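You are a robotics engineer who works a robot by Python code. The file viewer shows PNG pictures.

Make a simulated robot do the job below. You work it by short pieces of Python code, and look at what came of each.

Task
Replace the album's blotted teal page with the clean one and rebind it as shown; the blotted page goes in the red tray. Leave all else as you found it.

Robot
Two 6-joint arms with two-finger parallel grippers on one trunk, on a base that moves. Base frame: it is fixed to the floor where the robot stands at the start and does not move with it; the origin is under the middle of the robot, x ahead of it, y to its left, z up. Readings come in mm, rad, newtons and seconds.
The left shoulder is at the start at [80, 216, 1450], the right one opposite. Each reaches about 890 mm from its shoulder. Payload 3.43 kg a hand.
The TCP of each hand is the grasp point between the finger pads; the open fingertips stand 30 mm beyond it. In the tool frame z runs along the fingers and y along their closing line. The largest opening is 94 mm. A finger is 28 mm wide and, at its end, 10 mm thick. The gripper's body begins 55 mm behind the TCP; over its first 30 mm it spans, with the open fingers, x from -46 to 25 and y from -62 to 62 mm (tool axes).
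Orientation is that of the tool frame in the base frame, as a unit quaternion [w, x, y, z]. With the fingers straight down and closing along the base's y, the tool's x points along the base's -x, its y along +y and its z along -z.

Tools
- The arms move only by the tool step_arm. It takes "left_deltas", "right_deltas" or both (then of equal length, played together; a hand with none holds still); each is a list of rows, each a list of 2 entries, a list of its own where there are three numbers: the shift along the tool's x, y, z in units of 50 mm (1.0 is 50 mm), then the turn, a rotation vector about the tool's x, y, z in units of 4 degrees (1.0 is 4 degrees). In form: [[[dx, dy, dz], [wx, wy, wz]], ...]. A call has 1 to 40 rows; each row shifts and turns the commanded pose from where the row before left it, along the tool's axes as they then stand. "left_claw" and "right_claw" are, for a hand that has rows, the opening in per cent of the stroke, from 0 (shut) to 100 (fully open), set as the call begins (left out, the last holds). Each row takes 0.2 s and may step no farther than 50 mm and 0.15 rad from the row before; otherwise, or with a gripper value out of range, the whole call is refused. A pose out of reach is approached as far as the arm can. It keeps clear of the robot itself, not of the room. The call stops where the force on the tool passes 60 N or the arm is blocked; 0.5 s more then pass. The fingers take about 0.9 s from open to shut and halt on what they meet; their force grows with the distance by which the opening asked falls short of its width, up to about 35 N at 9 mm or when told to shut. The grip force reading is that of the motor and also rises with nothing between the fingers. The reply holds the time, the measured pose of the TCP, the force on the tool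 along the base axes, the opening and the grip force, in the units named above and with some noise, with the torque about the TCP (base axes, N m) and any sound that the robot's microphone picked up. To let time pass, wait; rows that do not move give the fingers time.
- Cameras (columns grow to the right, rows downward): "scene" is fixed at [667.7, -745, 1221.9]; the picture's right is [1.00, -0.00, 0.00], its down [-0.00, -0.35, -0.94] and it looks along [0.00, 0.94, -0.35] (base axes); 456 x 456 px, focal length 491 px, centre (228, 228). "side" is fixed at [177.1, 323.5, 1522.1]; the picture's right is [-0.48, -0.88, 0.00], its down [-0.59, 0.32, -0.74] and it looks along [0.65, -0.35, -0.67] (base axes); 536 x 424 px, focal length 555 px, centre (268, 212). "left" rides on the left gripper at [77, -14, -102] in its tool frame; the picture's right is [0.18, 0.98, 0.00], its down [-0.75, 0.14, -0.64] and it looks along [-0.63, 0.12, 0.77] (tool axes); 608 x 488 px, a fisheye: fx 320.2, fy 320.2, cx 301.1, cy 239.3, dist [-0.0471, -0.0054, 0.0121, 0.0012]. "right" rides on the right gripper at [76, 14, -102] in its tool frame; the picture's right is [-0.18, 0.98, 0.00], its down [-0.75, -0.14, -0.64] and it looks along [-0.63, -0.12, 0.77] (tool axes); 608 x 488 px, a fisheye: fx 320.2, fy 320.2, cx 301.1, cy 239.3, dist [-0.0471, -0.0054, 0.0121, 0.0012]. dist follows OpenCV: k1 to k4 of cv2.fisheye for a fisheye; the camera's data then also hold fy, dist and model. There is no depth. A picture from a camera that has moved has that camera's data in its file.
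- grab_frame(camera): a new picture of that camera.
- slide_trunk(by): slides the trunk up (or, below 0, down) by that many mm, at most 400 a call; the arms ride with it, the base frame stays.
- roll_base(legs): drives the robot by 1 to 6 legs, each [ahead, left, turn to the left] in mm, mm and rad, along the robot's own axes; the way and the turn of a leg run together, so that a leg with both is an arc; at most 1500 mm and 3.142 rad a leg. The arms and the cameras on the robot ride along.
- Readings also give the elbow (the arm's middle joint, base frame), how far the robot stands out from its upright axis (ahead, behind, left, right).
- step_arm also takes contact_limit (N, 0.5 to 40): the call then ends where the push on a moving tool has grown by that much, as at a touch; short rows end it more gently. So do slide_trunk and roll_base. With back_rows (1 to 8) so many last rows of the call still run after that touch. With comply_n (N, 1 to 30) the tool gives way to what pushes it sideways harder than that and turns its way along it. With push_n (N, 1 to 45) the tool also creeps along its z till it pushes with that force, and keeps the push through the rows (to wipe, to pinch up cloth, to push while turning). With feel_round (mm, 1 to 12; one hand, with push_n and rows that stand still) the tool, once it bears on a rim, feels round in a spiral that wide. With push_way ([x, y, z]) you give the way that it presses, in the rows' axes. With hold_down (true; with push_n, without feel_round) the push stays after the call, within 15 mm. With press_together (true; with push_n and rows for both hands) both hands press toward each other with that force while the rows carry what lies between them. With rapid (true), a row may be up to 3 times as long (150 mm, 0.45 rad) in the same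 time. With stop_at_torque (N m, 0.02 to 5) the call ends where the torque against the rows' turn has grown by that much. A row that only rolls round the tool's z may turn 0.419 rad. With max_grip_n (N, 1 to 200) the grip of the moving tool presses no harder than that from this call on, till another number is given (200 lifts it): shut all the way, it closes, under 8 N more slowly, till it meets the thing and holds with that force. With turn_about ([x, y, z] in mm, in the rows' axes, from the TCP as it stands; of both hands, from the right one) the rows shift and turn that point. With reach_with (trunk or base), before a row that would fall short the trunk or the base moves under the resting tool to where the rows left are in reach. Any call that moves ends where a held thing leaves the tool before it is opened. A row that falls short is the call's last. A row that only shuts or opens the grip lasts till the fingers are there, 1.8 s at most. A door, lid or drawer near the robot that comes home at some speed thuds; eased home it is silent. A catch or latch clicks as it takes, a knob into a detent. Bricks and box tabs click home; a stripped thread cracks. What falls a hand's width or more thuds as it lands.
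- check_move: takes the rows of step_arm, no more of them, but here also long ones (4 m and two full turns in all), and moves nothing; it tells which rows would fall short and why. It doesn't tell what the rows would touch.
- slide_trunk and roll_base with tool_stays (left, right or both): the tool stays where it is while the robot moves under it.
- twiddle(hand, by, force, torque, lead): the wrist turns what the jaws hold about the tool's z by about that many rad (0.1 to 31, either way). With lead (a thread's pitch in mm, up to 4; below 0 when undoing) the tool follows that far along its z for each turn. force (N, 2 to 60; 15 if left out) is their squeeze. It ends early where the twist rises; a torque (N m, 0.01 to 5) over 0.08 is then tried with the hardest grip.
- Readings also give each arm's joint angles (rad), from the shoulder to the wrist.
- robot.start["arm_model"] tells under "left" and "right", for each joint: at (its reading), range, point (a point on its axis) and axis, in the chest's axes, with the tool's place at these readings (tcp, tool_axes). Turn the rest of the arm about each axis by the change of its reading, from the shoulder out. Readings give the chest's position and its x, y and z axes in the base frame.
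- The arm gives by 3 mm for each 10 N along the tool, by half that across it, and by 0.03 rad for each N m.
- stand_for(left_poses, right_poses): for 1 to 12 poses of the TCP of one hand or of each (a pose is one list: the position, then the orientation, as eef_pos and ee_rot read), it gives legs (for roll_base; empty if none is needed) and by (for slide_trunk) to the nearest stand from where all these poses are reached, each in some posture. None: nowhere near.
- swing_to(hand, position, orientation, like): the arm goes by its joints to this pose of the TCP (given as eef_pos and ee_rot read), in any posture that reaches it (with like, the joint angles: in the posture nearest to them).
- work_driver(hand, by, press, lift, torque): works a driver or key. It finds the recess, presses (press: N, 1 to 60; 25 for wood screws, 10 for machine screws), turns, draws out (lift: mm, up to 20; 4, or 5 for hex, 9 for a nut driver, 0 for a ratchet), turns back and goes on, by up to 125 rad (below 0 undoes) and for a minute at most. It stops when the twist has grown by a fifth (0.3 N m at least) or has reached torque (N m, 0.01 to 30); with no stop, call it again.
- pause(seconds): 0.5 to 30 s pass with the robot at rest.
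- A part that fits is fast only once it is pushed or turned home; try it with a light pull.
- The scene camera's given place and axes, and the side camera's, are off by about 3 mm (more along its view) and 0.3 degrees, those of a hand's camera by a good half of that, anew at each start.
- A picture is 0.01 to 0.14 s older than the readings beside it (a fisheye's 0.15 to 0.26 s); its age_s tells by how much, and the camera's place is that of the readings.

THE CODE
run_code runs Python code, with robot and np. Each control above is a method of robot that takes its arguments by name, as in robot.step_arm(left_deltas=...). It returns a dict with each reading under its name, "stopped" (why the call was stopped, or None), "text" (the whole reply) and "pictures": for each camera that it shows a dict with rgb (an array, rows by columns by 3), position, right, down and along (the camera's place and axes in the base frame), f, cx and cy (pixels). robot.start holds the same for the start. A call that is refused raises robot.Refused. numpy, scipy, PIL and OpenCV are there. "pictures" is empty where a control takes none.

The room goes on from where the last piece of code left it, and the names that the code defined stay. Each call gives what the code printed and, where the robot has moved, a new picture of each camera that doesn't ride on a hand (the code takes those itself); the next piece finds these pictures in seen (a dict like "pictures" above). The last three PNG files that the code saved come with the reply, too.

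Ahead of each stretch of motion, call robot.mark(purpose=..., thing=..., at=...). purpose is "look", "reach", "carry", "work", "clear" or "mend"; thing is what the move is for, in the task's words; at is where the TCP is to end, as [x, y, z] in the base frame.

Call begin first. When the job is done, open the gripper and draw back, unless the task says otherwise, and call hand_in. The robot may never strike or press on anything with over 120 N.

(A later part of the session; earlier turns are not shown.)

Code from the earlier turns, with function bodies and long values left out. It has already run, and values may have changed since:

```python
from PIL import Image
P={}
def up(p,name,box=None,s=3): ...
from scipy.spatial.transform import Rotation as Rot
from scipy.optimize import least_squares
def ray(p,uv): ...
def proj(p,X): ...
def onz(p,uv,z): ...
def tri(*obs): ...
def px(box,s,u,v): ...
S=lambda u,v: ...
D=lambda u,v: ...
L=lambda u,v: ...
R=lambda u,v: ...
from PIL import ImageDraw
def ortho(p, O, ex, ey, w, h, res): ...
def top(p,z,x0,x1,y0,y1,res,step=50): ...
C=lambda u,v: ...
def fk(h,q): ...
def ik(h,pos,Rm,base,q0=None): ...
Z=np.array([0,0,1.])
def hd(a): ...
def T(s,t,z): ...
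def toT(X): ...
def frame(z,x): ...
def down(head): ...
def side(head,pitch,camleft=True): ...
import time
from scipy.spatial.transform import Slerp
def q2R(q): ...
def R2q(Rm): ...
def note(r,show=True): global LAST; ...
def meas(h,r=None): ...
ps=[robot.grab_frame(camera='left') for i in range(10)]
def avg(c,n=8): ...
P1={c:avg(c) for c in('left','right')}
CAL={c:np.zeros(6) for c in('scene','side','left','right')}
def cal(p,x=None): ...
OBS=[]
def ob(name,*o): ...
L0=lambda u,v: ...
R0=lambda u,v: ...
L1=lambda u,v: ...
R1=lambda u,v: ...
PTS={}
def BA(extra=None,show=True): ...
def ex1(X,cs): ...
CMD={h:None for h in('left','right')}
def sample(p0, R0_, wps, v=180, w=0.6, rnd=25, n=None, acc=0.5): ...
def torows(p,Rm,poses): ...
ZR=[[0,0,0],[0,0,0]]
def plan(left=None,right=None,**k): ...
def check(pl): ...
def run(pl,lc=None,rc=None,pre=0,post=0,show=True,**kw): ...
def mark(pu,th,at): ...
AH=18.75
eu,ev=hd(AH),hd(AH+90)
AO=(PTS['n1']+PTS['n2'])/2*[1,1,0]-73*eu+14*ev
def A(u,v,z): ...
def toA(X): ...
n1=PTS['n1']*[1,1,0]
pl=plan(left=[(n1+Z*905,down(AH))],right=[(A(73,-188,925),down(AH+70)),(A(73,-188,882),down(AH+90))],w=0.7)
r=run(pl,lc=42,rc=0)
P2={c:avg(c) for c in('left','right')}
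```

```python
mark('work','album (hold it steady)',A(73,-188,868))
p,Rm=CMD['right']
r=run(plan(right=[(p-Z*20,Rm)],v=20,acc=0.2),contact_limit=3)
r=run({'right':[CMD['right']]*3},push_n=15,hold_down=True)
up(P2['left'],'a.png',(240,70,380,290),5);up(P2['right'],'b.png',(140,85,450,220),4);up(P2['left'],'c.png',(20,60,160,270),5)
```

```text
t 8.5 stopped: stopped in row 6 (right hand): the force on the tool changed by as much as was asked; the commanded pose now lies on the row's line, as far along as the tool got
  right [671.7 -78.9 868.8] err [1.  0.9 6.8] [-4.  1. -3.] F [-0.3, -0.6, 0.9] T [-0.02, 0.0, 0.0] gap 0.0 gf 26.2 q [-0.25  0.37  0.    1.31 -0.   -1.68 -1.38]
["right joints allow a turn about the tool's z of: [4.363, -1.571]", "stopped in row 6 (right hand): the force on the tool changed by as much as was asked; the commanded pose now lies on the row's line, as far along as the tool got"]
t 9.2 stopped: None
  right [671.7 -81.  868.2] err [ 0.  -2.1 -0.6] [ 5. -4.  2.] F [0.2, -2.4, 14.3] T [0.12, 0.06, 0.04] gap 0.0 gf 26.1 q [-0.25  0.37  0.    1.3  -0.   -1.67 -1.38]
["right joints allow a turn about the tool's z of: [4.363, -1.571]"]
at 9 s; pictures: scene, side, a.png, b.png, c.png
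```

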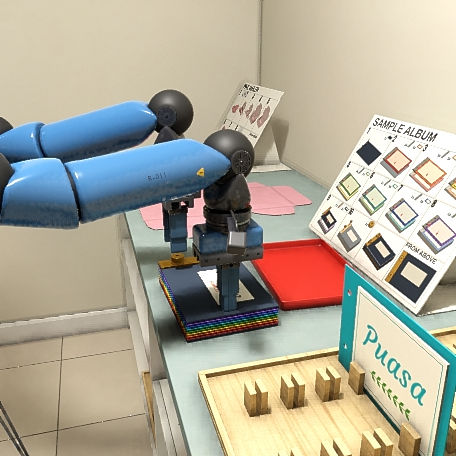

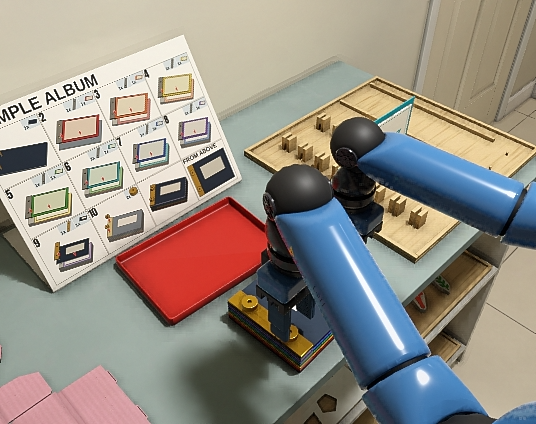

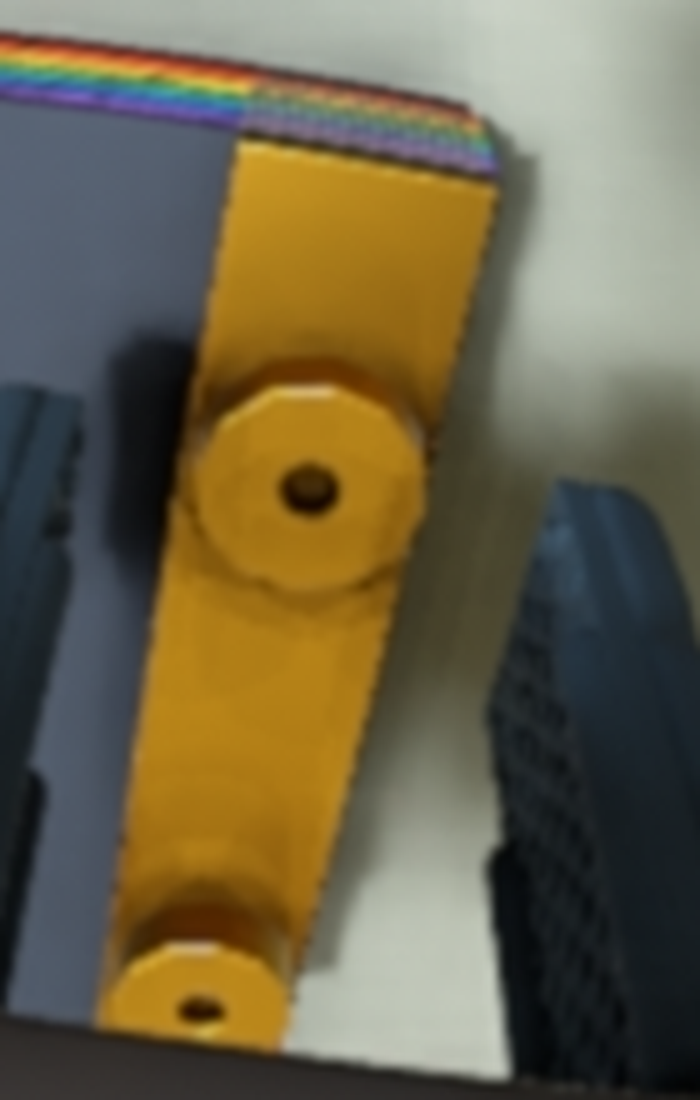

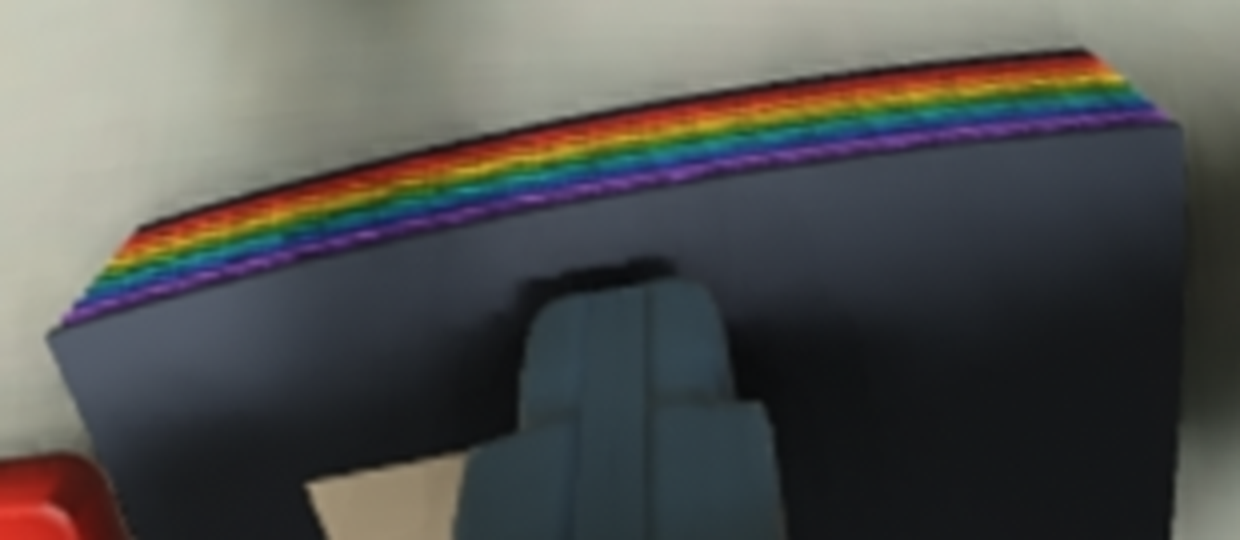

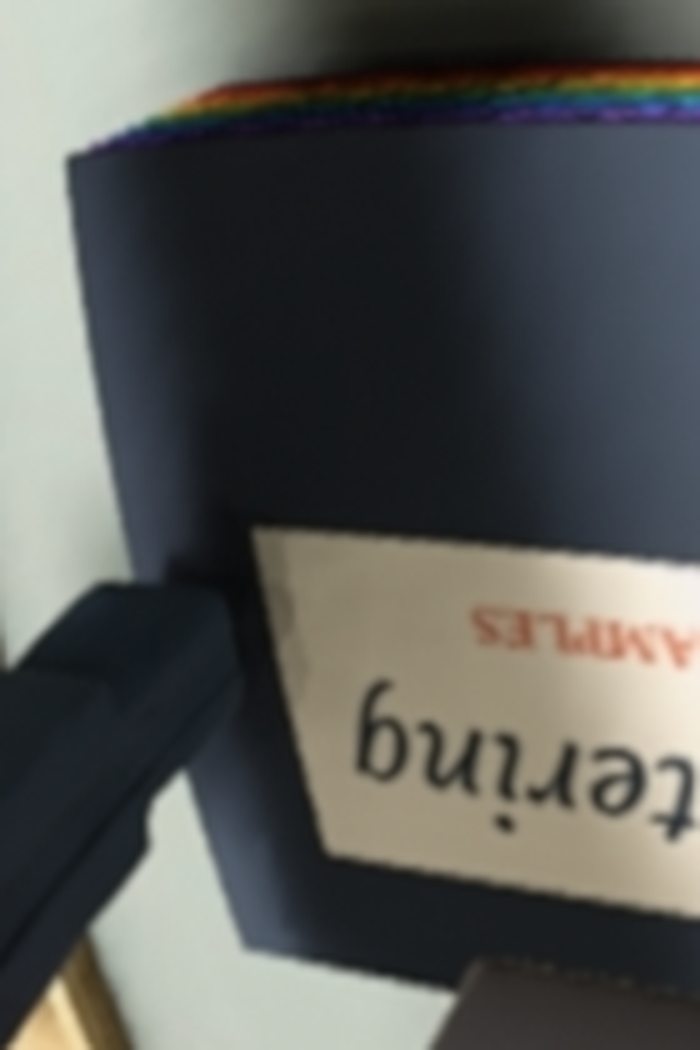

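```python
def camB(p): 
    B=np.array([p['right'],p['down'],p['along']]).T; U_,_,V_=np.linalg.svd(B); return U_@V_
def rel(p,pos,Rm): return (Rm.T@(p['position']-pos)).round(2),(Rot.from_matrix(Rm.T@camB(p)).as_rotvec()*1000).round(1)
print(rel(P['left'],np.array([560.0,207.8,972.7]),q2R([0,.001,1,0])),rel(P1['left'],np.array([598.9,216.1,923.1]),q2R([0,-.134,.991,0])),rel(P2['left'],np.array([577.9,71.7,905.3]),Rot.from_rotvec([-.002,0,0]).as_matrix()@down(AH)))
print(rel(P['right'],np.array([561.7,-227.1,1024.6]),q2R([0,0,1,0])),rel(P1['right'],np.array([717.4,-202.4,976.0]),q2R([0,-.135,.991,0])),rel(P2['right'],np.array([671.9,-80.2,882.9]),Rot.from_rotvec([-.004,.001,-.003]).as_matrix()@down(AH+90)))
for h in('left','right'):
    p=avg(h,1); print(h,rel(p,*meas(h)),p['position'])
print(P2['left']['position'])
```

```text
(array([  75.07,  -15.25, -101.9 ]), array([-577.9, -481.8, 1323.7])) (array([  76.25,  -15.09, -101.4 ]), array([-581.2, -482. , 1323.7])) (array([  75.73,  -15.27, -101.32]), array([-579.3, -479.4, 1327.1]))
(array([  75.4,   16.4, -103.8]), array([-505.2, -608.8, 1675.3])) (array([  77.4 ,   14.64, -103.4 ]), array([-506.4, -607.4, 1677.9])) (array([  75.61,   14.24, -102.31]), array([-505.5, -609. , 1675. ]))
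left (array([  76.07,  -14.2 , -101.55]), array([-582.6, -482.4, 1327.2])) [ 510.    32.2 1007.9]
right (array([  74.24,   14.09, -101.71]), array([-502.4, -610.3, 1679. ])) [ 681.8 -155.9  969.9]
[ 511.1   33.1 1006.7]
at 9 s; pictures: none, as the robot has not moved
```

```python
L2=lambda u,v:(P2['left'],px((240,70),5,u,v)); L2b=lambda u,v:(P2['left'],px((20,60),5,u,v)); R2=lambda u,v:(P2['right'],px((140,85),4,u,v))
ob('n1',L2(309,490));ob('n2',L2(201,1010));ob('bNi',L2(238,139));ob('bNo',L2(500,184))
ob('cNR',L2b(67,158),R2(1181,128));ob('cFR',L2b(243,945),R2(47,336));ob('lNR',L2b(251,526));ob('lFR',L2b(327,854),R2(305,483))
ob('botFR',R2(139,226),S(966,699));ob('botNR',R2(1084,46),S(335,823),R1(56,15),R0(61,386))
def ex2(X,cs): return ex1(X,cs)+[(X['lNR'][2]-838.6)/.6,(X['botFR'][2]-X['botNR'][2])/.3]
BA(ex2)
PAIRS={'left':[],'right':[]}
PAIRS['left']+=[rel(P['left'],np.array([560.0,207.8,972.7]),q2R([0,.001,1,0])),rel(P1['left'],np.array([598.9,216.1,923.1]),q2R([0,-.134,.991,0])),rel(P2['left'],np.array([577.9,71.7,905.3]),Rot.from_rotvec([-.002,0,0]).as_matrix()@down(AH))]
PAIRS['right']+=[rel(P['right'],np.array([561.7,-227.1,1024.6]),q2R([0,0,1,0])),rel(P1['right'],np.array([717.4,-202.4,976.0]),q2R([0,-.135,.991,0])),rel(P2['right'],np.array([671.9,-80.2,882.9]),Rot.from_rotvec([-.004,.001,-.003]).as_matrix()@down(AH+90))]
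def addpair():
    for h in PAIRS: PAIRS[h].append(rel(avg(h,1),*meas(h)))
addpair()
def tcp(h,p=None):
    p=p or avg(h,1); t=np.mean([a for a,b in PAIRS[h]],0); Rc=Rot.from_rotvec(np.mean([b for a,b in PAIRS[h]],0)/1000).as_matrix()
    Rm=camB(p)@Rc.T; return p['position']-Rm@t,Rm
print(tcp('left'),CMD['left'][0],tcp('right')[0])
```

```text
scene [-0.76  1.04  5.36 -3.86  5.   -0.31] [1.72 1.76 2.29 2.22 2.07 2.45]
side [-0.21 -0.38 11.04 -5.93 -1.9  -0.05] [1.71 1.9  3.07 2.11 1.88 2.61]
left [ 0.98  3.62  0.99  5.79  3.04 -1.23] [0.75 0.75 0.76 2.76 2.07 1.43]
right [ 2.1  -0.46  8.14 -2.74 -2.89  2.27] [0.48 0.71 0.7  2.64 1.99 1.53]
bFi [691.   98.  842.5] [0.6 0.6 0.8] [0.5, 0.3, 0.5]
bNi [552.5  49.4 842.8] [0.5 0.6 0.8] [0.7, 1.1, 0.6, 0.7, 0.2]
bNo [543.4  75.4 842.7] [0.5 0.6 0.8] [0.4, 0.5, 0.7, 1.1]
botFR [749.  -72.6 800.8] [0.5 0.5 0.9] [0.1, 0.2]
botNR [ 611.1 -120.   800.8] [0.4 0.3 0.9] [0.2, 0.4, 0.4, 0.6]
cFR [748.6 -72.9 838.4] [0.5 0.4 0.7] [0.2, 0.2, 0.2, 0.7, 0.8, 0.6]
cNR [ 610.9 -119.9  838.7] [0.3 0.3 0.7] [0.5, 0.1, 0.9, 0.3, 1.6, 0.2, 0.2]
cTL [ 827.7 -210.   941.5] [0.8 1.  1. ] [0.2, 0.3]
cTR [ 871.2 -364.5  940.6] [1.1 1.1 1.2] [0.1, 0.3]
lFL [674.3  60.8 838.9] [0.5 0.5 0.7] [0.2, 0.5, 0.1, 0.3]
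lFR [712.6 -53.4 839.1] [0.4 0.4 0.7] [0.4, 0.5, 0.3, 0.6, 0.1, 0.5]
lNL [617.   40.6 839. ] [0.4 0.6 0.7] [0.4, 0.5, 1.0, 0.4, 0.5, 0.1]
lNR [655.8 -73.2 838.8] [0.4 0.4 0.6] [0.4, 0.2, 0.1, 0.2, 0.7, 0.4]
n1 [579.7  73.7 855.3] [0.5 0.6 0.9] [1.0, 0.5, 0.4, 1.5, 0.6]
n2 [654.9  99.5 855.1] [0.5 0.7 0.8] [0.1, 0.4, 1.1, 0.2, 0.6]
pBL [ 822.7 -172.5  808.1] [0.7 0.6 1.1] [0.2, 0.3, 0.2]
pHB [ 825.6 -186.7  840.5] [0.7 0.5 1. ] [0.2, 0.5, 0.4]
pHT [ 824.5 -186.6  919.8] [0.8 0.9 1. ] [0.1, 0.1]
pTL [ 819.8 -173.   953.2] [0.8 0.9 1. ] [0.0, 0.0]
rackC [ 631.2 -205.6  812.6] [0.4 0.4 1.2] [0.7, 0.2, 2.5, 0.1]
(array([577.166,  70.631, 906.466]), array([[-0.947, -0.32 ,  0.001],
       [-0.32 ,  0.947,  0.   ],
       [-0.001, -0.   , -1.   ]])) [576.872  72.109 905.   ] [672.345 -79.432 867.055]
at 9 s; pictures: none, as the robot has not moved
```

```python
for i in range(4):
    r=note(robot.pause(seconds=0.5),False)
    print([ (r[h+'_eef_pos'],avg(h,1)['position'].tolist(),avg(h,1)['along'].tolist()) for h in('left','right')])
    addpair()
print(r['text'])
for h in PAIRS: print(np.mean([a for a,b in PAIRS[h]],0),np.std([a for a,b in PAIRS[h]],0),np.std([b for a,b in PAIRS[h]],0))
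def draw(p,lines,name,box,s,col=(255,0,255)):
    im=Image.fromarray(p['rgb']).crop(box); im=im.resize((int(im.width*s),int(im.height*s)),Image.BICUBIC); d=ImageDraw.Draw(im)
    for ln in lines:
        ln=np.array(ln,float)
        if len(ln)>1: ln=np.concatenate([np.linspace(ln[i],ln[i+1],12) for i in range(len(ln)-1)])
        uv=(proj(p,ln)-box[:2]+.5)*s-.5
        if len(uv)==1: d.ellipse([uv[0,0]-2,uv[0,1]-2,uv[0,0]+2,uv[0,1]+2],fill=col)
        else: d.line([tuple(x) for x in uv],fill=col,width=1)
    if name: im.save(name)
    return im
def fingers(pos,Rm,gap):
    out=[]
    for sg in(1,-1):
        out.append([pos+Rm@np.array([x,sg*(gap/2+t),z]) for x,t,z in[(14,0,0),(14,0,30),(-14,0,30),(-14,0,0)]])
        out.append([pos+Rm@np.array([x,sg*(gap/2+t),z]) for x,t,z in[(14,0,30),(14,10,30),(14,10,0)]])
    return out
draw(P['left'],fingers(*tcp('left',P['left']),94.1),'a.png',(150,120,470,280),4)
draw(P['right'],fingers(*tcp('right',P['right']),94.3),'b.png',(140,120,470,280),4)
draw(P2['left'],fingers(*tcp('left',P2['left']),42.2),'c.png',(190,120,410,280),5)
```

```text
[([577.6, 70.1, 906.1], [510.1, 32.4, 1007.7], [0.5606, 0.3141, -0.7662]), ([671.9, -80.7, 868.2], [682.0, -155.7, 969.8], [-0.0851, 0.6363, -0.7668])]
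[([577.7, 70.2, 906.2], [510.2, 32.5, 1007.8], [0.5607, 0.314, -0.7661]), ([671.9, -80.5, 868.2], [682.1, -155.5, 969.8], [-0.0853, 0.6365, -0.7665])]
[([577.7, 70.3, 906.2], [510.2, 32.6, 1007.9], [0.5607, 0.314, -0.7661]), ([672.3, -79.3, 868.2], [682.1, -155.4, 969.7], [-0.0853, 0.6368, -0.7663])]
[([577.7, 70.2, 906.2], [510.2, 32.6, 1007.9], [0.5607, 0.314, -0.7662]), ([672.2, -79.2, 868.2], [682.0, -155.4, 969.7], [-0.0852, 0.6369, -0.7662])]
clock: 11.4
left_eef_pos: [577.7, 70.2, 906.2]
left_ee_rot: [0.0, -0.163, 0.987, -0.001]
left_ft_force: [0.3, -0.8, 0.2]
left_mean force: [-0.27, -0.24, 0.35]
left_wrist_torque: [-0.05, 0.02, 0.03]
left_finger_gap: 42.2
left_gripper_force: 0.0
left_joint angles: [-0.321, 0.26, 0.0, 1.585, 0.002, -1.847, 0.379]
left_elbow: [263.5, 89.0, 1056.8]
right_eef_pos: [672.2, -79.2, 868.2]
right_ee_rot: [-0.002, 0.812, -0.583, 0.001]
right_ft_force: [0.6, -0.8, 13.9]
right_mean force: [-0.27, -0.79, 13.63]
right_still pressing with: 15
right_wrist_torque: [0.13, 0.1, 0.02]
right_finger_gap: 0.0
right_gripper_force: 25.9
right_joint angles: [-0.248, 0.374, 0.0, 1.3, 0.002, -1.67, -1.375]
right_elbow: [393.4, -237.3, 1076.9]
trunk travel left (down, up): [-732.0, 108.0]
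robot x, y, heading: [114.9, -134.8, 0.268]
stands out: [600.0, 397.0, 343.0, 376.0]
chest position: [112.7, -134.9, 1400.6]
chest axes: [[0.9637, 0.2669, 0.0012], [-0.2669, 0.9637, -0.0001], [-0.0011, -0.0002, 1.0]]
[  75.921  -14.564 -101.571] [0.349 0.499 0.164] [1.615 0.869 1.487]
[  75.209   14.571 -102.222] [0.976 0.742 0.83 ] [1.096 0.926 1.576]
at 11 s; pictures: scene, side, a.png, b.png, c.png
```

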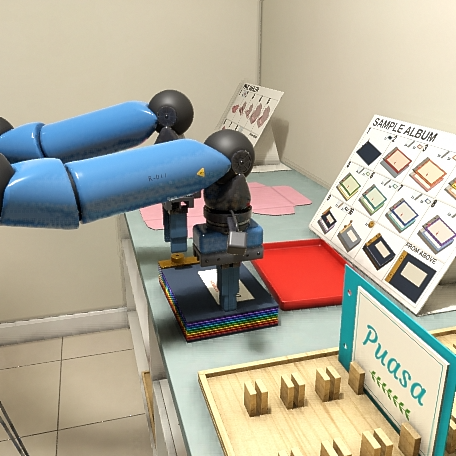

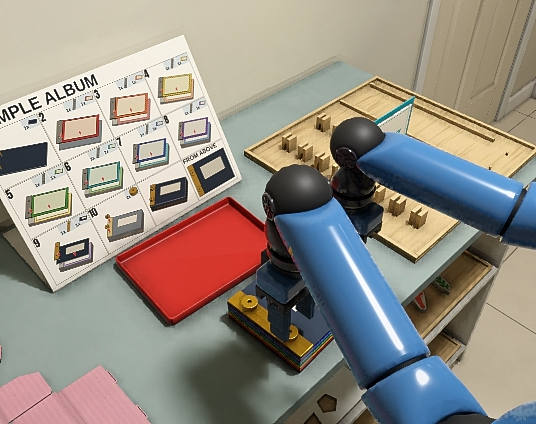

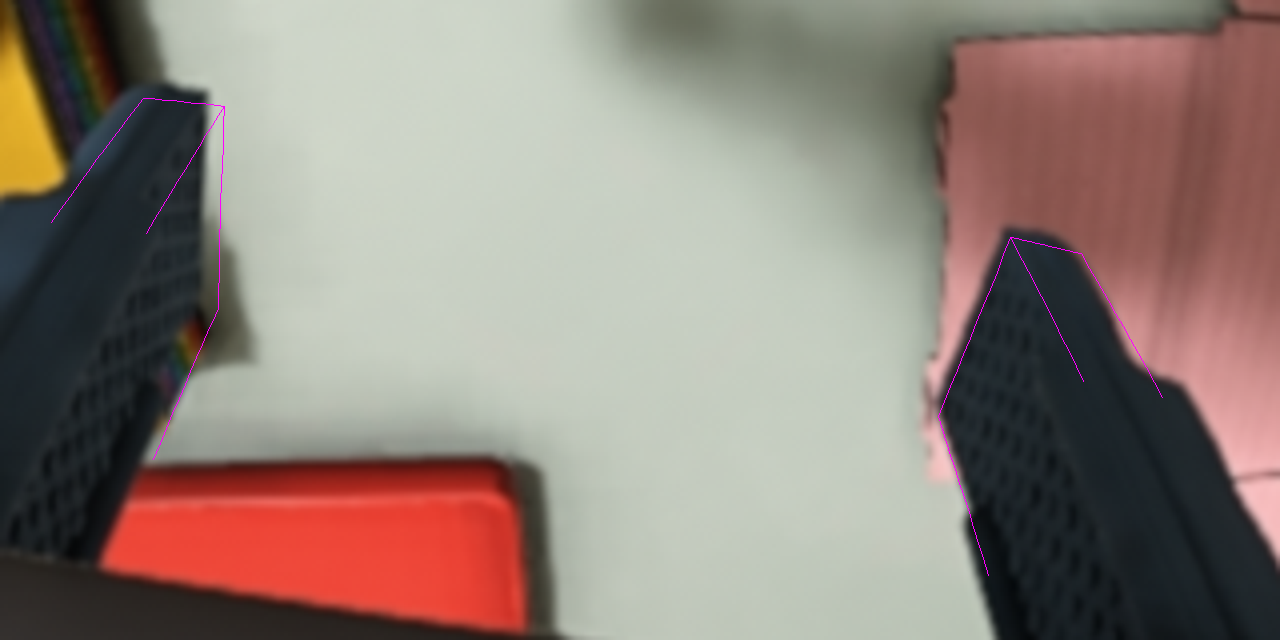

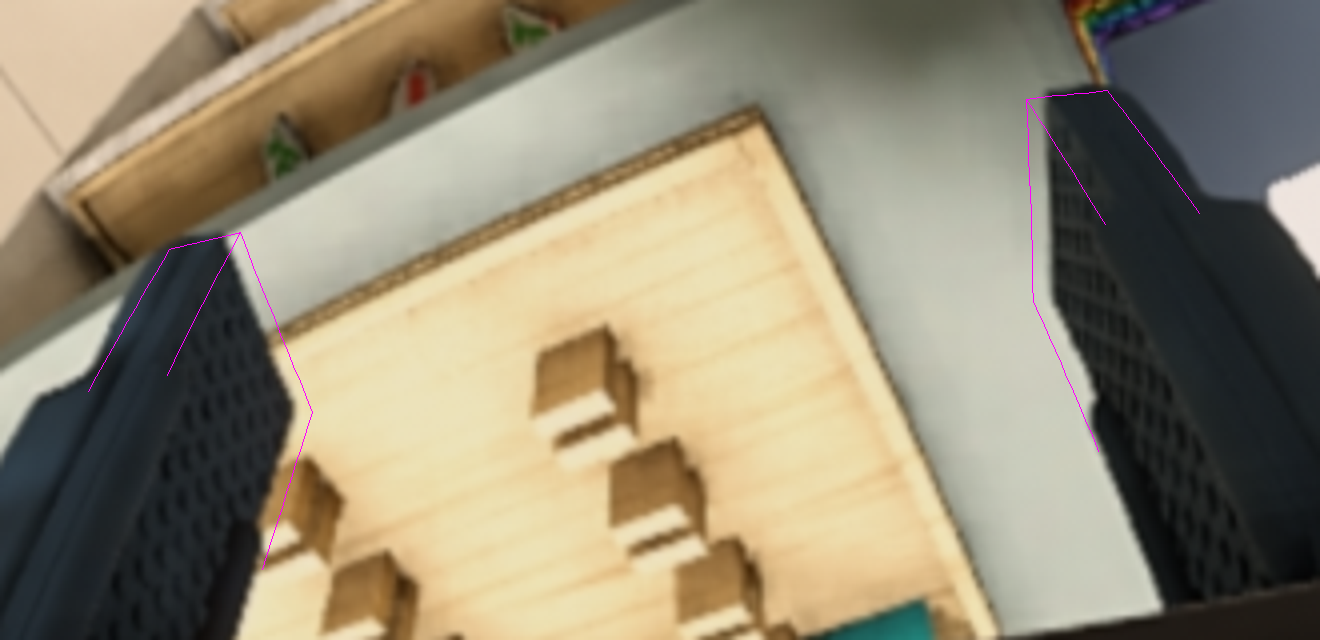

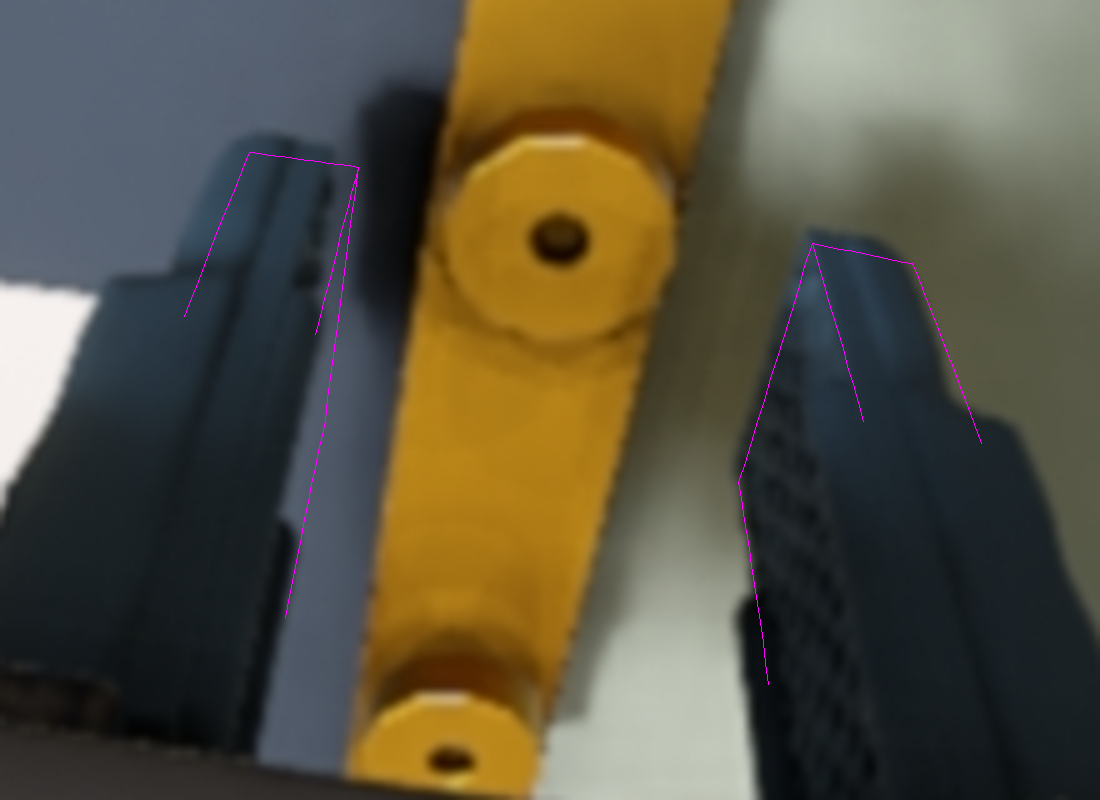

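```python
FOBS=[]
def fob(p,box,s,gap,*o):
    for sx,sy,u,v in o: FOBS.append((p,gap,sx,sy,np.array(px(box,s,u,v))))
fob(P['left'],(150,120),4,94.1,(1,-1,208,92),(-1,-1,201,308),(1,1,1005,230),(-1,1,939,402))
fob(P['right'],(140,120),4,94.3,(1,-1,223,233),(-1,-1,294,408),(1,1,1046,91),(-1,1,1053,298))
fob(P2['left'],(190,120),5,42.2,(1,-1,332,146),(1,1,807,231),(-1,1,735,468))
VE={}; FG=np.array([14,30,2.5])
def calv(p,x=None,e=None):
    q=cal(p,x); e=VE.get(id(p)) if e is None else e
    if e is not None:
        Rr=Rot.from_rotvec(e[3:]/1000).as_matrix(); q['position']=q['position']+e[:3]
        for k in('right','down','along'): q[k]=Rr@q[k]
    return q
def BA(extra=None,show=True,sp=0.6,sr=1.5):
    global FG
    names=sorted({o[0] for o in OBS}); cams=list(CAL); views=list({id(o[1]):0 for o in OBS if o[1]['cam'] in('left','right')})
    n0=27+6*len(views)
    x0=np.r_[np.concatenate([CAL[c] for c in cams]),FG,np.concatenate([VE.get(v,np.zeros(6)) for v in views]),np.concatenate([PTS[n] if n in PTS else tri(*[(calv(p),uv) for m,p,uv in OBS if m==n])[0] for n in names])]
    sig={'scene':[2,2,4,4,4,4],'side':[2,2,4,4,4,4],'left':[1.2,1.2,2,2.5,2.5,2.5],'right':[1.2,1.2,2,2.5,2.5,2.5]}
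    TP={id(o[0]):tcp(o[0]['cam'],o[0]) for o in FOBS}
    def f(x):
        cs={c:x[6*i:6*i+6] for i,c in enumerate(cams)}; fg=x[24:27]; ve={v:x[27+6*i:33+6*i] for i,v in enumerate(views)}
        X={n:x[n0+3*i:n0+3+3*i] for i,n in enumerate(names)}; cc={}; r=[]
        for n,p,uv in OBS:
            if id(p) not in cc: cc[id(p)]=calv(p,cs[p['cam']],ve.get(id(p),np.zeros(6)))
            r+=list((proj(cc[id(p)],X[n])-uv)/0.4)
        for p,gap,sx,sy,uv in FOBS:
            pos,Rm=TP[id(p)]; r+=list((proj(cal(p,cs[p['cam']]),pos+Rm@np.array([sx*fg[0],sy*(gap+fg[2])/2,fg[1]]))-uv)/.5)
        for c in cams: r+=list(cs[c]/sig[c])
        for v in views: r+=list(ve[v]/np.array([sp]*3+[sr]*3))
        r+=list((fg-[14,30,2])/[.7,.7,2])
        if extra: r+=list(extra(X,cs))
        return np.array(r)
    s=least_squares(f,x0,loss='soft_l1',max_nfev=30)
    for i,c in enumerate(cams): CAL[c]=s.x[6*i:6*i+6]
    FG=s.x[24:27]
    for i,v in enumerate(views): VE[v]=s.x[27+6*i:33+6*i]
    for i,n in enumerate(names): PTS[n]=s.x[n0+3*i:n0+3+3*i]
    sd=np.sqrt(np.diag(np.linalg.inv(s.jac.T@s.jac)))
    if show:
        for i,c in enumerate(cams): print(c,CAL[c].round(2),sd[6*i:6*i+6].round(2))
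        print('FG',FG); 
        for v in views: print(VE[v].round(1))
        rr=s.fun[:2*len(OBS)].reshape(-1,2)*.4
        for i,n in enumerate(names): print(n,PTS[n].round(1),sd[n0+3*i:n0+3+3*i].round(1),[round(float(np.hypot(*rr[j])),1) for j,o in enumerate(OBS) if o[0]==n])
        print((s.fun[2*len(OBS):2*len(OBS)+2*len(FOBS)]*.5).round(1))
BA(ex2)
p=P2['left']; print(onz(cal(p),px((240,70),5,309,490),855), tcp('left',p)[0],tcp('left')[0])
```

```text
scene [-0.63  0.52  0.58 -4.35  4.18 -1.94] [1.76 1.65 2.31 2.07 2.06 2.7 ]
side [ 0.02 -0.08  6.12 -4.85 -1.57 -0.35] [1.68 1.83 2.97 2.04 1.91 2.59]
left [ 1.52  1.78  0.38  1.1  -0.52 -3.41] [0.34 0.5  0.78 2.3  2.01 1.91]
right [ 0.69 -1.05  5.37 -4.44 -3.87  0.47] [0.43 0.63 0.76 3.48 2.5  1.48]
FG [13.698 29.96   1.789]
[-0.5  0.8  0.   0.1  0.4 -0. ]
[ 0.7  0.1  0.1 -0.3 -1.6 -0.6]
[ 0.5 -0.7  0.1 -0.9 -0.6 -0.2]
[ 0.3 -0.6  0.1 -0.5  0.1  0.2]
[-0.1  0.2  0.1 -0.3 -0.3  0.4]
[-2.   0.2 -1.3 -0.2  1.3 -0.4]
bFi [690.6  96.7 842.5] [0.8 0.7 0.7] [0.4, 0.4, 0.3]
bNi [551.6  48.9 842.5] [0.6 0.5 0.8] [0.7, 0.6, 0.5, 0.6, 0.2]
bNo [542.3  75.2 842.3] [0.6 0.5 0.8] [0.4, 0.2, 0.8, 0.4]
botFR [749.1 -73.7 800.5] [0.9 0.7 1. ] [0.1, 0.3]
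botNR [ 610.6 -121.5  800.5] [0.7 0.5 0.9] [0.2, 0.3, 0.5, 0.3]
cFR [748.7 -74.1 838.5] [0.8 0.5 0.7] [0.1, 0.1, 0.1, 0.5, 0.5, 0.5]
cNR [ 610.3 -121.2  838.4] [0.7 0.5 0.7] [0.6, 0.2, 0.9, 0.2, 1.1, 0.3, 0.2]
cTL [ 828.2 -211.9  942.4] [1.1 1.1 1. ] [0.2, 0.3]
cTR [ 872.  -367.2  941.7] [1.3 1.3 1.2] [0.1, 0.4]
lFL [673.8  59.5 839.1] [0.7 0.6 0.7] [0.2, 0.4, 0.2, 0.0]
lFR [712.5 -54.4 839.2] [0.8 0.5 0.7] [0.4, 0.5, 0.3, 0.6, 0.2, 0.3]
lNL [616.2  39.6 839. ] [0.7 0.5 0.6] [0.4, 0.2, 0.3, 0.1, 0.0, 0.2]
lNR [655.3 -74.3 838.8] [0.7 0.5 0.6] [0.4, 0.3, 0.1, 0.1, 0.5, 0.2]
n1 [578.7  73.3 855.2] [0.6 0.5 0.7] [0.9, 0.2, 0.2, 0.3, 0.7]
n2 [654.2  98.9 855.1] [0.7 0.6 0.7] [0.2, 0.3, 0.2, 0.1, 0.2]
pBL [ 823.4 -174.3  808.5] [1.1 0.7 1.1] [0.3, 0.2, 0.2]
pHB [ 826.2 -188.6  841.1] [1.1 0.7 1. ] [0.1, 0.3, 0.2]
pHT [ 825.  -188.3  920.6] [1.1 1.  0.9] [0.1, 0.1]
pTL [ 820.2 -174.7  954.1] [1.  1.  0.9] [0.0, 0.0]
rackC [ 630.7 -207.6  812.6] [0.8 0.6 1.1] [0.8, 0.2, 2.5, 0.1]
[-0.3  0.3  0.1 -4.1  0.4 -0.4 -0.8  0.8 -0.8 -0.2  0.3  1.1  0.2 -0.2 -0.  -0.6  0.4  0.9 -0.1  0.  -0.  -0.3]
[579.13   72.894 855.   ] [578.045  70.984 904.837] [577.506  70.644 906.336]
at 11 s; pictures: none, as the robot has not moved
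```

```python
def to(h,pos,Rm):
    # commanded pose that brings the hand, as its camera tracks it, to pos
    p,Rn=tcp(h); return (CMD[h][0]+(np.array(pos)-p),Rm)
N1=np.array([579.0,73.0,0]);N2=np.array([654.3,98.8,0])
mark('reach',"album's near nut",N1+Z*874.2)
tg=to('left',N1+Z*874.2,down(AH))
r=run(plan(left=[(tg[0]+Z*14,tg[1]),tg],v=70,rnd=8),lc=35)
print(tcp('left')[0]); P3=avg('left')
mark('work',"album's near nut (unscrew)",N1+Z*875)
r=note(robot.twiddle(hand='left',by=-6.28,force=20,torque=0.6,lead=-1.0)); print(r['text'])
P4=avg('left'); print(tcp('left'))
up(P3,'a.png',(200,100,400,300),4);up(P4,'b.png',(200,100,400,300),4)
```

```text
t 13.3 stopped: None
  left [578.9  73.6 872.8] err [ 0.5 -0.9 -0.1] [-2. -0.  0.] F [-0.6, 0.1, 0.4] T [0.01, 0.01, -0.01] gap 35.3 gf 0.1 q [-0.32  0.26  0.    1.49  0.   -1.74  0.38]
["left joints allow a turn about the tool's z of: [3.316, -2.618]"]
[578.71   72.841 872.8  ]
t 47.3 stopped: None
  left [579.1, 74.4, 875.0] [0.002, -0.163, 0.987, -0.001] F [-0.2, 0.2, -0.3] T [-0.04, -0.03, -0.03] gap 37.5 gf 0.1 q [-0.318, 0.257, 0.0, 1.494, 0.0, -1.749, 0.375]
  right [672.5, -78.9, 868.1] [-0.002, 0.812, -0.583, 0.001] F [0.5, -0.9, 15.3] T [0.17, 0.07, 0.02] gap 0.0 gf 25.8 q [-0.248, 0.374, 0.0, 1.299, 0.002, -1.669, -1.375]
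clock: 47.3
left_eef_pos: [579.1, 74.4, 875.0]
left_ee_rot: [0.002, -0.163, 0.987, -0.001]
left_ft_force: [-0.2, 0.2, -0.3]
left_mean force: [-0.25, 0.41, -0.51]
left_wrist_torque: [-0.04, -0.03, -0.03]
left_finger_gap: 37.5
left_gripper_force: 0.1
left_joint angles: [-0.318, 0.257, 0.0, 1.494, 0.0, -1.749, 0.375]
left_elbow: [258.6, 88.4, 1061.1]
right_eef_pos: [672.5, -78.9, 868.1]
right_ee_rot: [-0.002, 0.812, -0.583, 0.001]
right_ft_force: [0.5, -0.9, 15.3]
right_mean force: [0.14, -0.17, 14.6]
right_still pressing with: 15
right_wrist_torque: [0.17, 0.07, 0.02]
right_finger_gap: 0.0
right_gripper_force: 25.8
right_joint angles: [-0.248, 0.374, 0.0, 1.299, 0.002, -1.669, -1.375]
right_elbow: [393.4, -237.3, 1076.9]
trunk travel left (down, up): [-732.0, 108.0]
robot x, y, heading: [114.9, -134.8, 0.268]
stands out: [600.0, 397.0, 343.0, 376.0]
chest position: [112.6, -134.8, 1400.6]
chest axes: [[0.9637, 0.2669, 0.0012], [-0.2669, 0.9637, -0.0002], [-0.0012, -0.0002, 1.0]]
fingers rolled: -6.283
strokes: 4
(array([579.751,  73.542, 875.044]), array([[-0.946, -0.323,  0.003],
       [-0.323,  0.946,  0.   ],
       [-0.003, -0.001, -1.   ]]))
at 47 s; pictures: scene, side, a.png, b.png
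```

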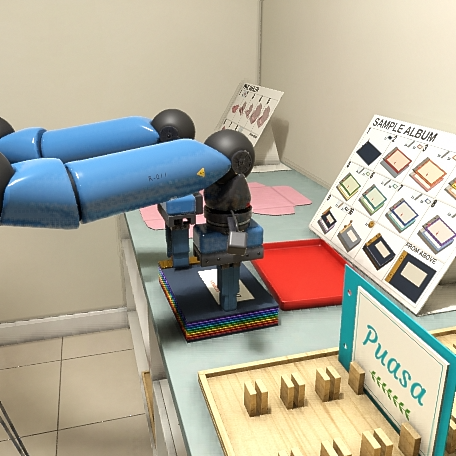

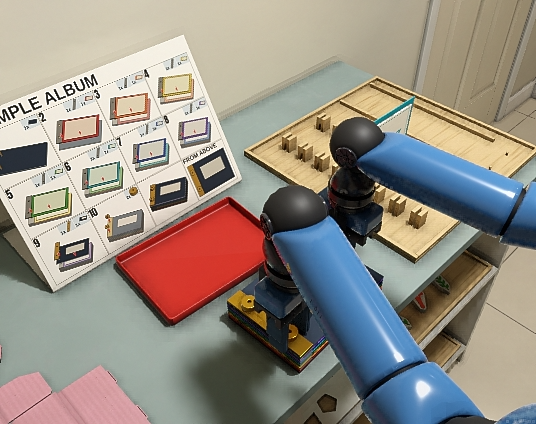

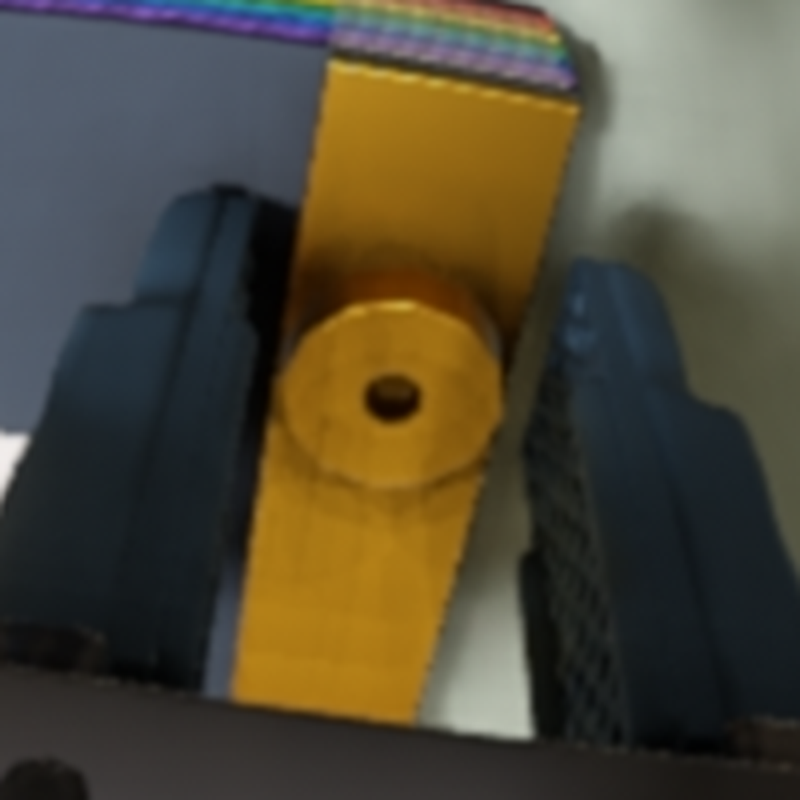

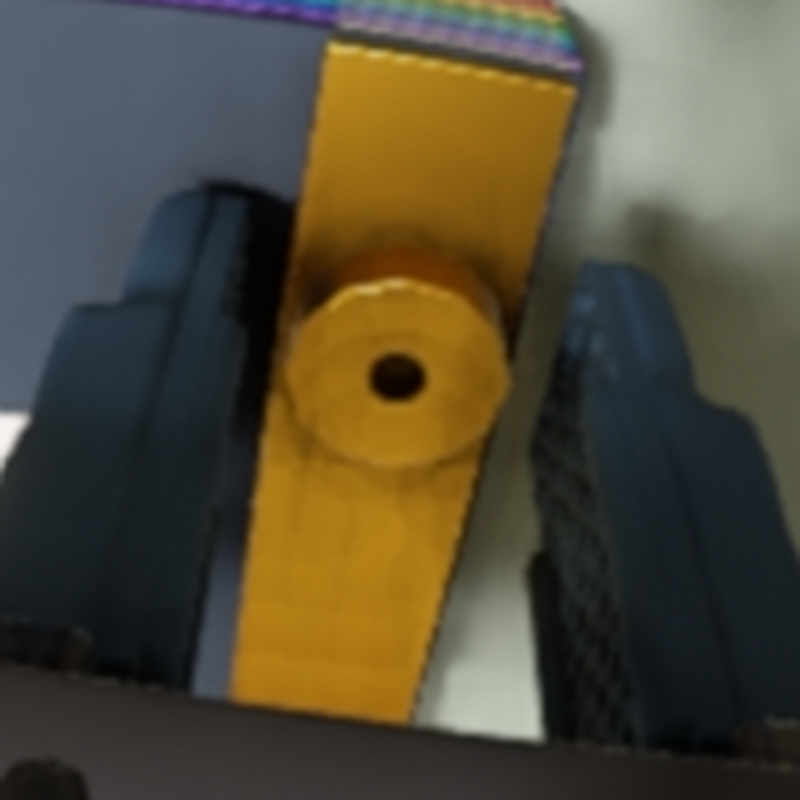

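```python
for p,o in((P3,[(331,62),(580,107),(391,398)]),(P4,[(329,44),(578,90),(397,377)])):
    print([toA(onz(cal(p),px((200,100),4,*uv),z)) for uv,z in zip(o,(842.4,842.4,855.1))])
Ps={c:avg(c) for c in('scene','side','right')}
a=Image.fromarray(P['scene']['rgb']).crop((150,235,250,285)).resize((1000,500),Image.BICUBIC); b=Image.fromarray(Ps['scene']['rgb']).crop((150,235,250,285)).resize((1000,500),Image.BICUBIC)
im=Image.new('RGB',(1000,1000));im.paste(a,(0,0));im.paste(b,(0,500));im.save('a.png')
up(P4,'b.png',s=2)
```

```text
[array([  3.1, -27.1, 842.4]), array([  2.9,   0.3, 842.4]), array([ 36.6, -14.2, 855.1])]
[array([  3. , -27.3, 842.4]), array([  3. ,   0.4, 842.4]), array([ 36.4, -13.5, 855.1])]
at 47 s; pictures: a.png, b.png
```

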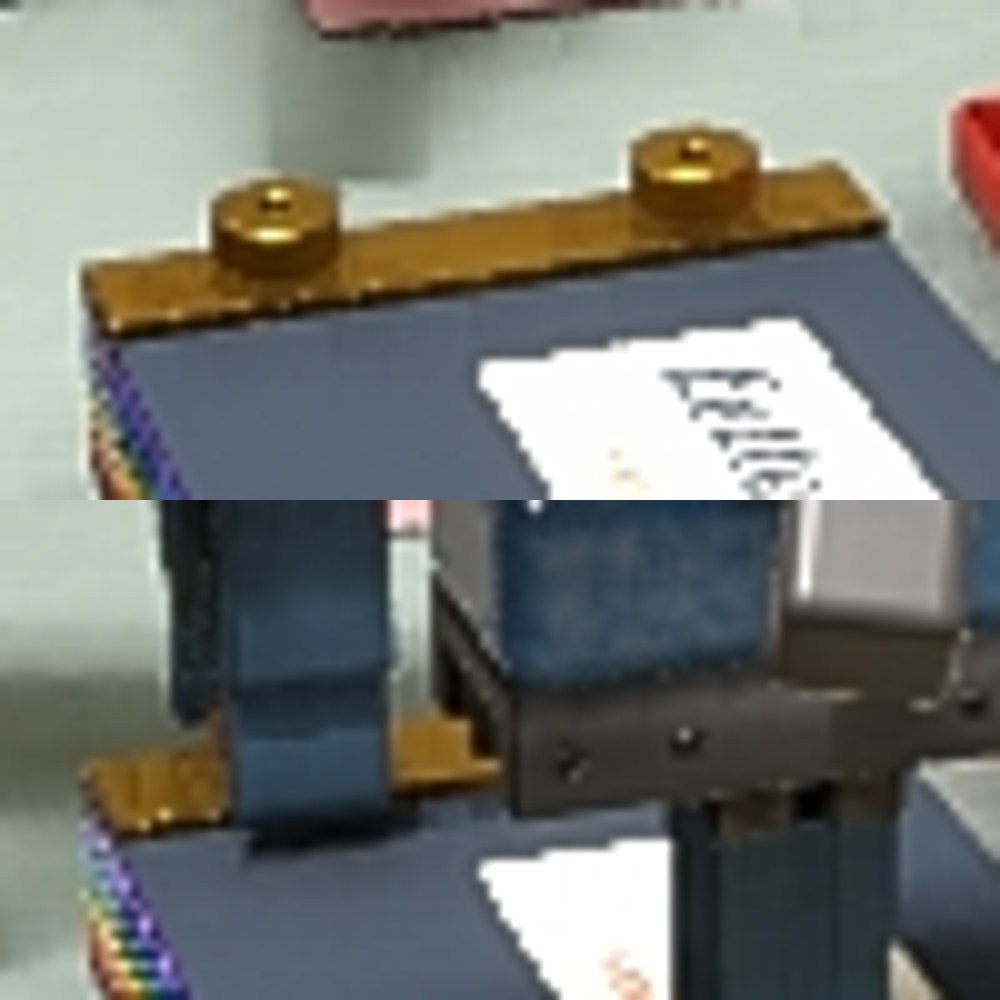

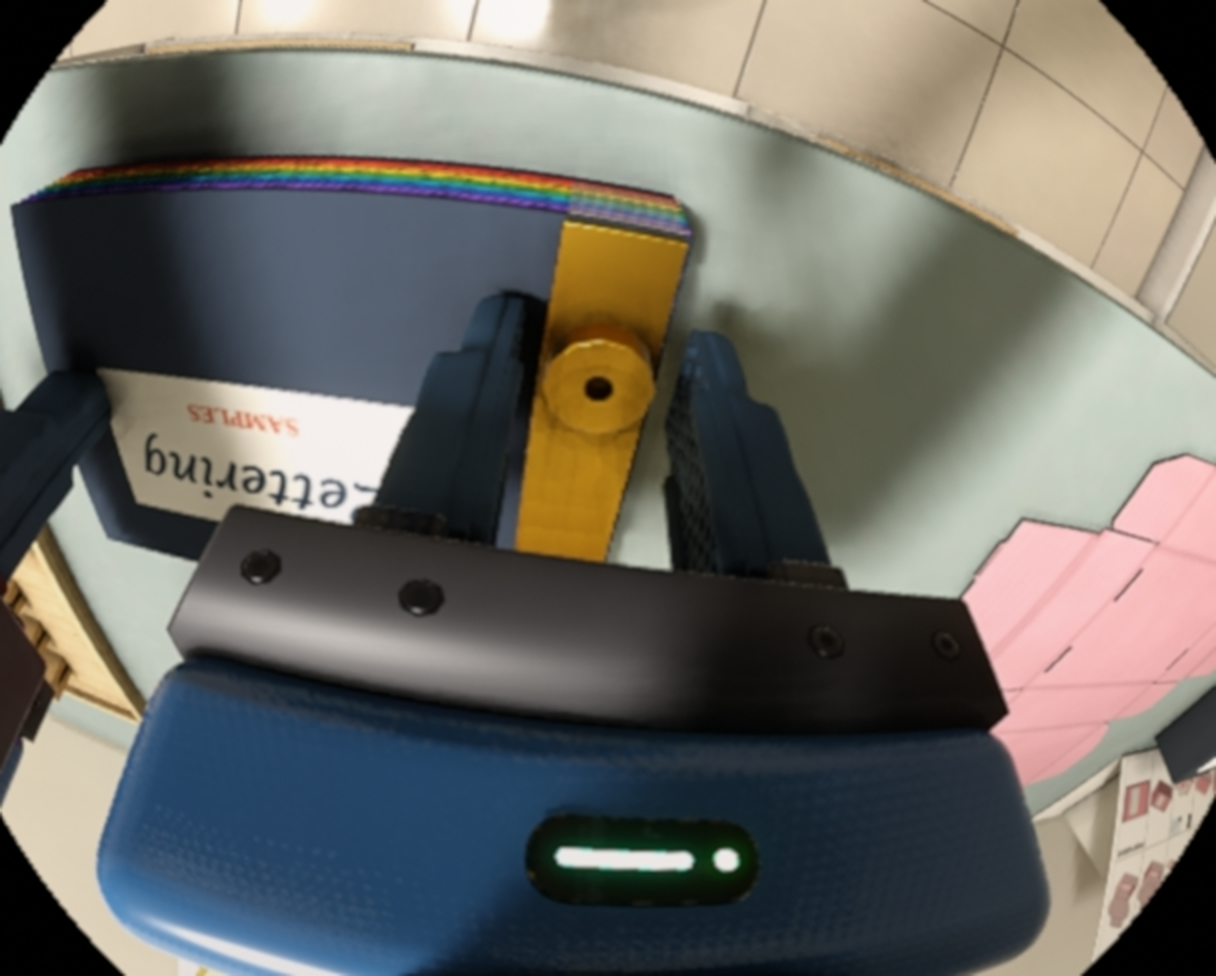

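```python
r=note(robot.twiddle(hand='left',by=-25.1,force=15,lead=-1.0)); print([l for l in r['text'].split('\n') if not l.startswith(('left_','right_','chest','trunk','robot','stands'))])
P5=avg('left'); print(tcp('left'))
up(P5,'b.png',(200,100,400,300),4); up(P5,'a.png',s=2)
```

```text
Traceback (most recent call last):
  File "code19", line 2, in <module>
    r=note(robot.twiddle(hand='left',by=-25.1,force=15,lead=-1.0)); print([l for l in r['text'].split('\n') if not l.startswith(('left_','right_','chest','trunk','robot','stands'))])
           ~~~~~~~~~~~~~^^^^^^^^^^^^^^^^^^^^^^^^^^^^^^^^^^^^^^^^^
Refused: the controller broke the call off; the robot may have moved
at 119 s; pictures: scene, side
```

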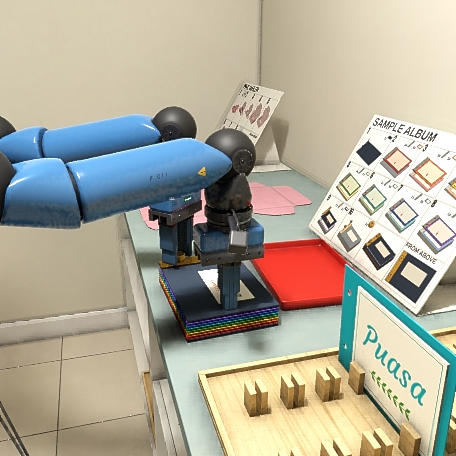

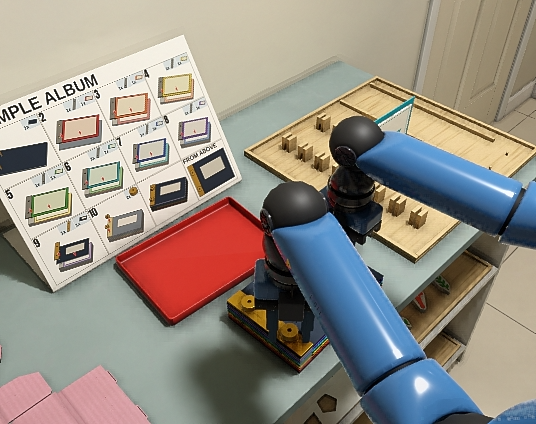

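```python
t0=time.time()
r=note(robot.pause(seconds=0.5)); print(time.time()-t0)
P5=avg('left'); print(tcp('left'))
up(P5,'b.png',(200,100,400,300),4); up(P5,'a.png',s=2); up(avg('scene'),'c.png',(140,225,300,355),7)
```

```text
t 119.2 stopped: None
  left [579.9, 73.6, 879.1] [-0.002, 0.965, -0.262, -0.005] F [0.2, 0.6, 0.4] T [0.0, -0.02, -0.03] gap 35.6 gf 0.1 q [-0.321, 0.262, 0.0, 1.501, -0.007, -1.773, 2.66]
  right [672.0, -78.3, 868.4] [-0.002, 0.812, -0.583, 0.0] F [-0.4, -0.2, 5.3] T [0.02, 0.01, 0.04] gap 0.0 gf 26.4 q [-0.248, 0.375, 0.0, 1.302, 0.002, -1.674, -1.377]
2.8885462284088135
(array([581.217,  73.335, 880.158]), array([[ 0.863, -0.505, -0.008],
       [-0.505, -0.863,  0.009],
       [-0.012, -0.004, -1.   ]]))
at 119 s; pictures: scene, side, b.png, a.png, c.png
```

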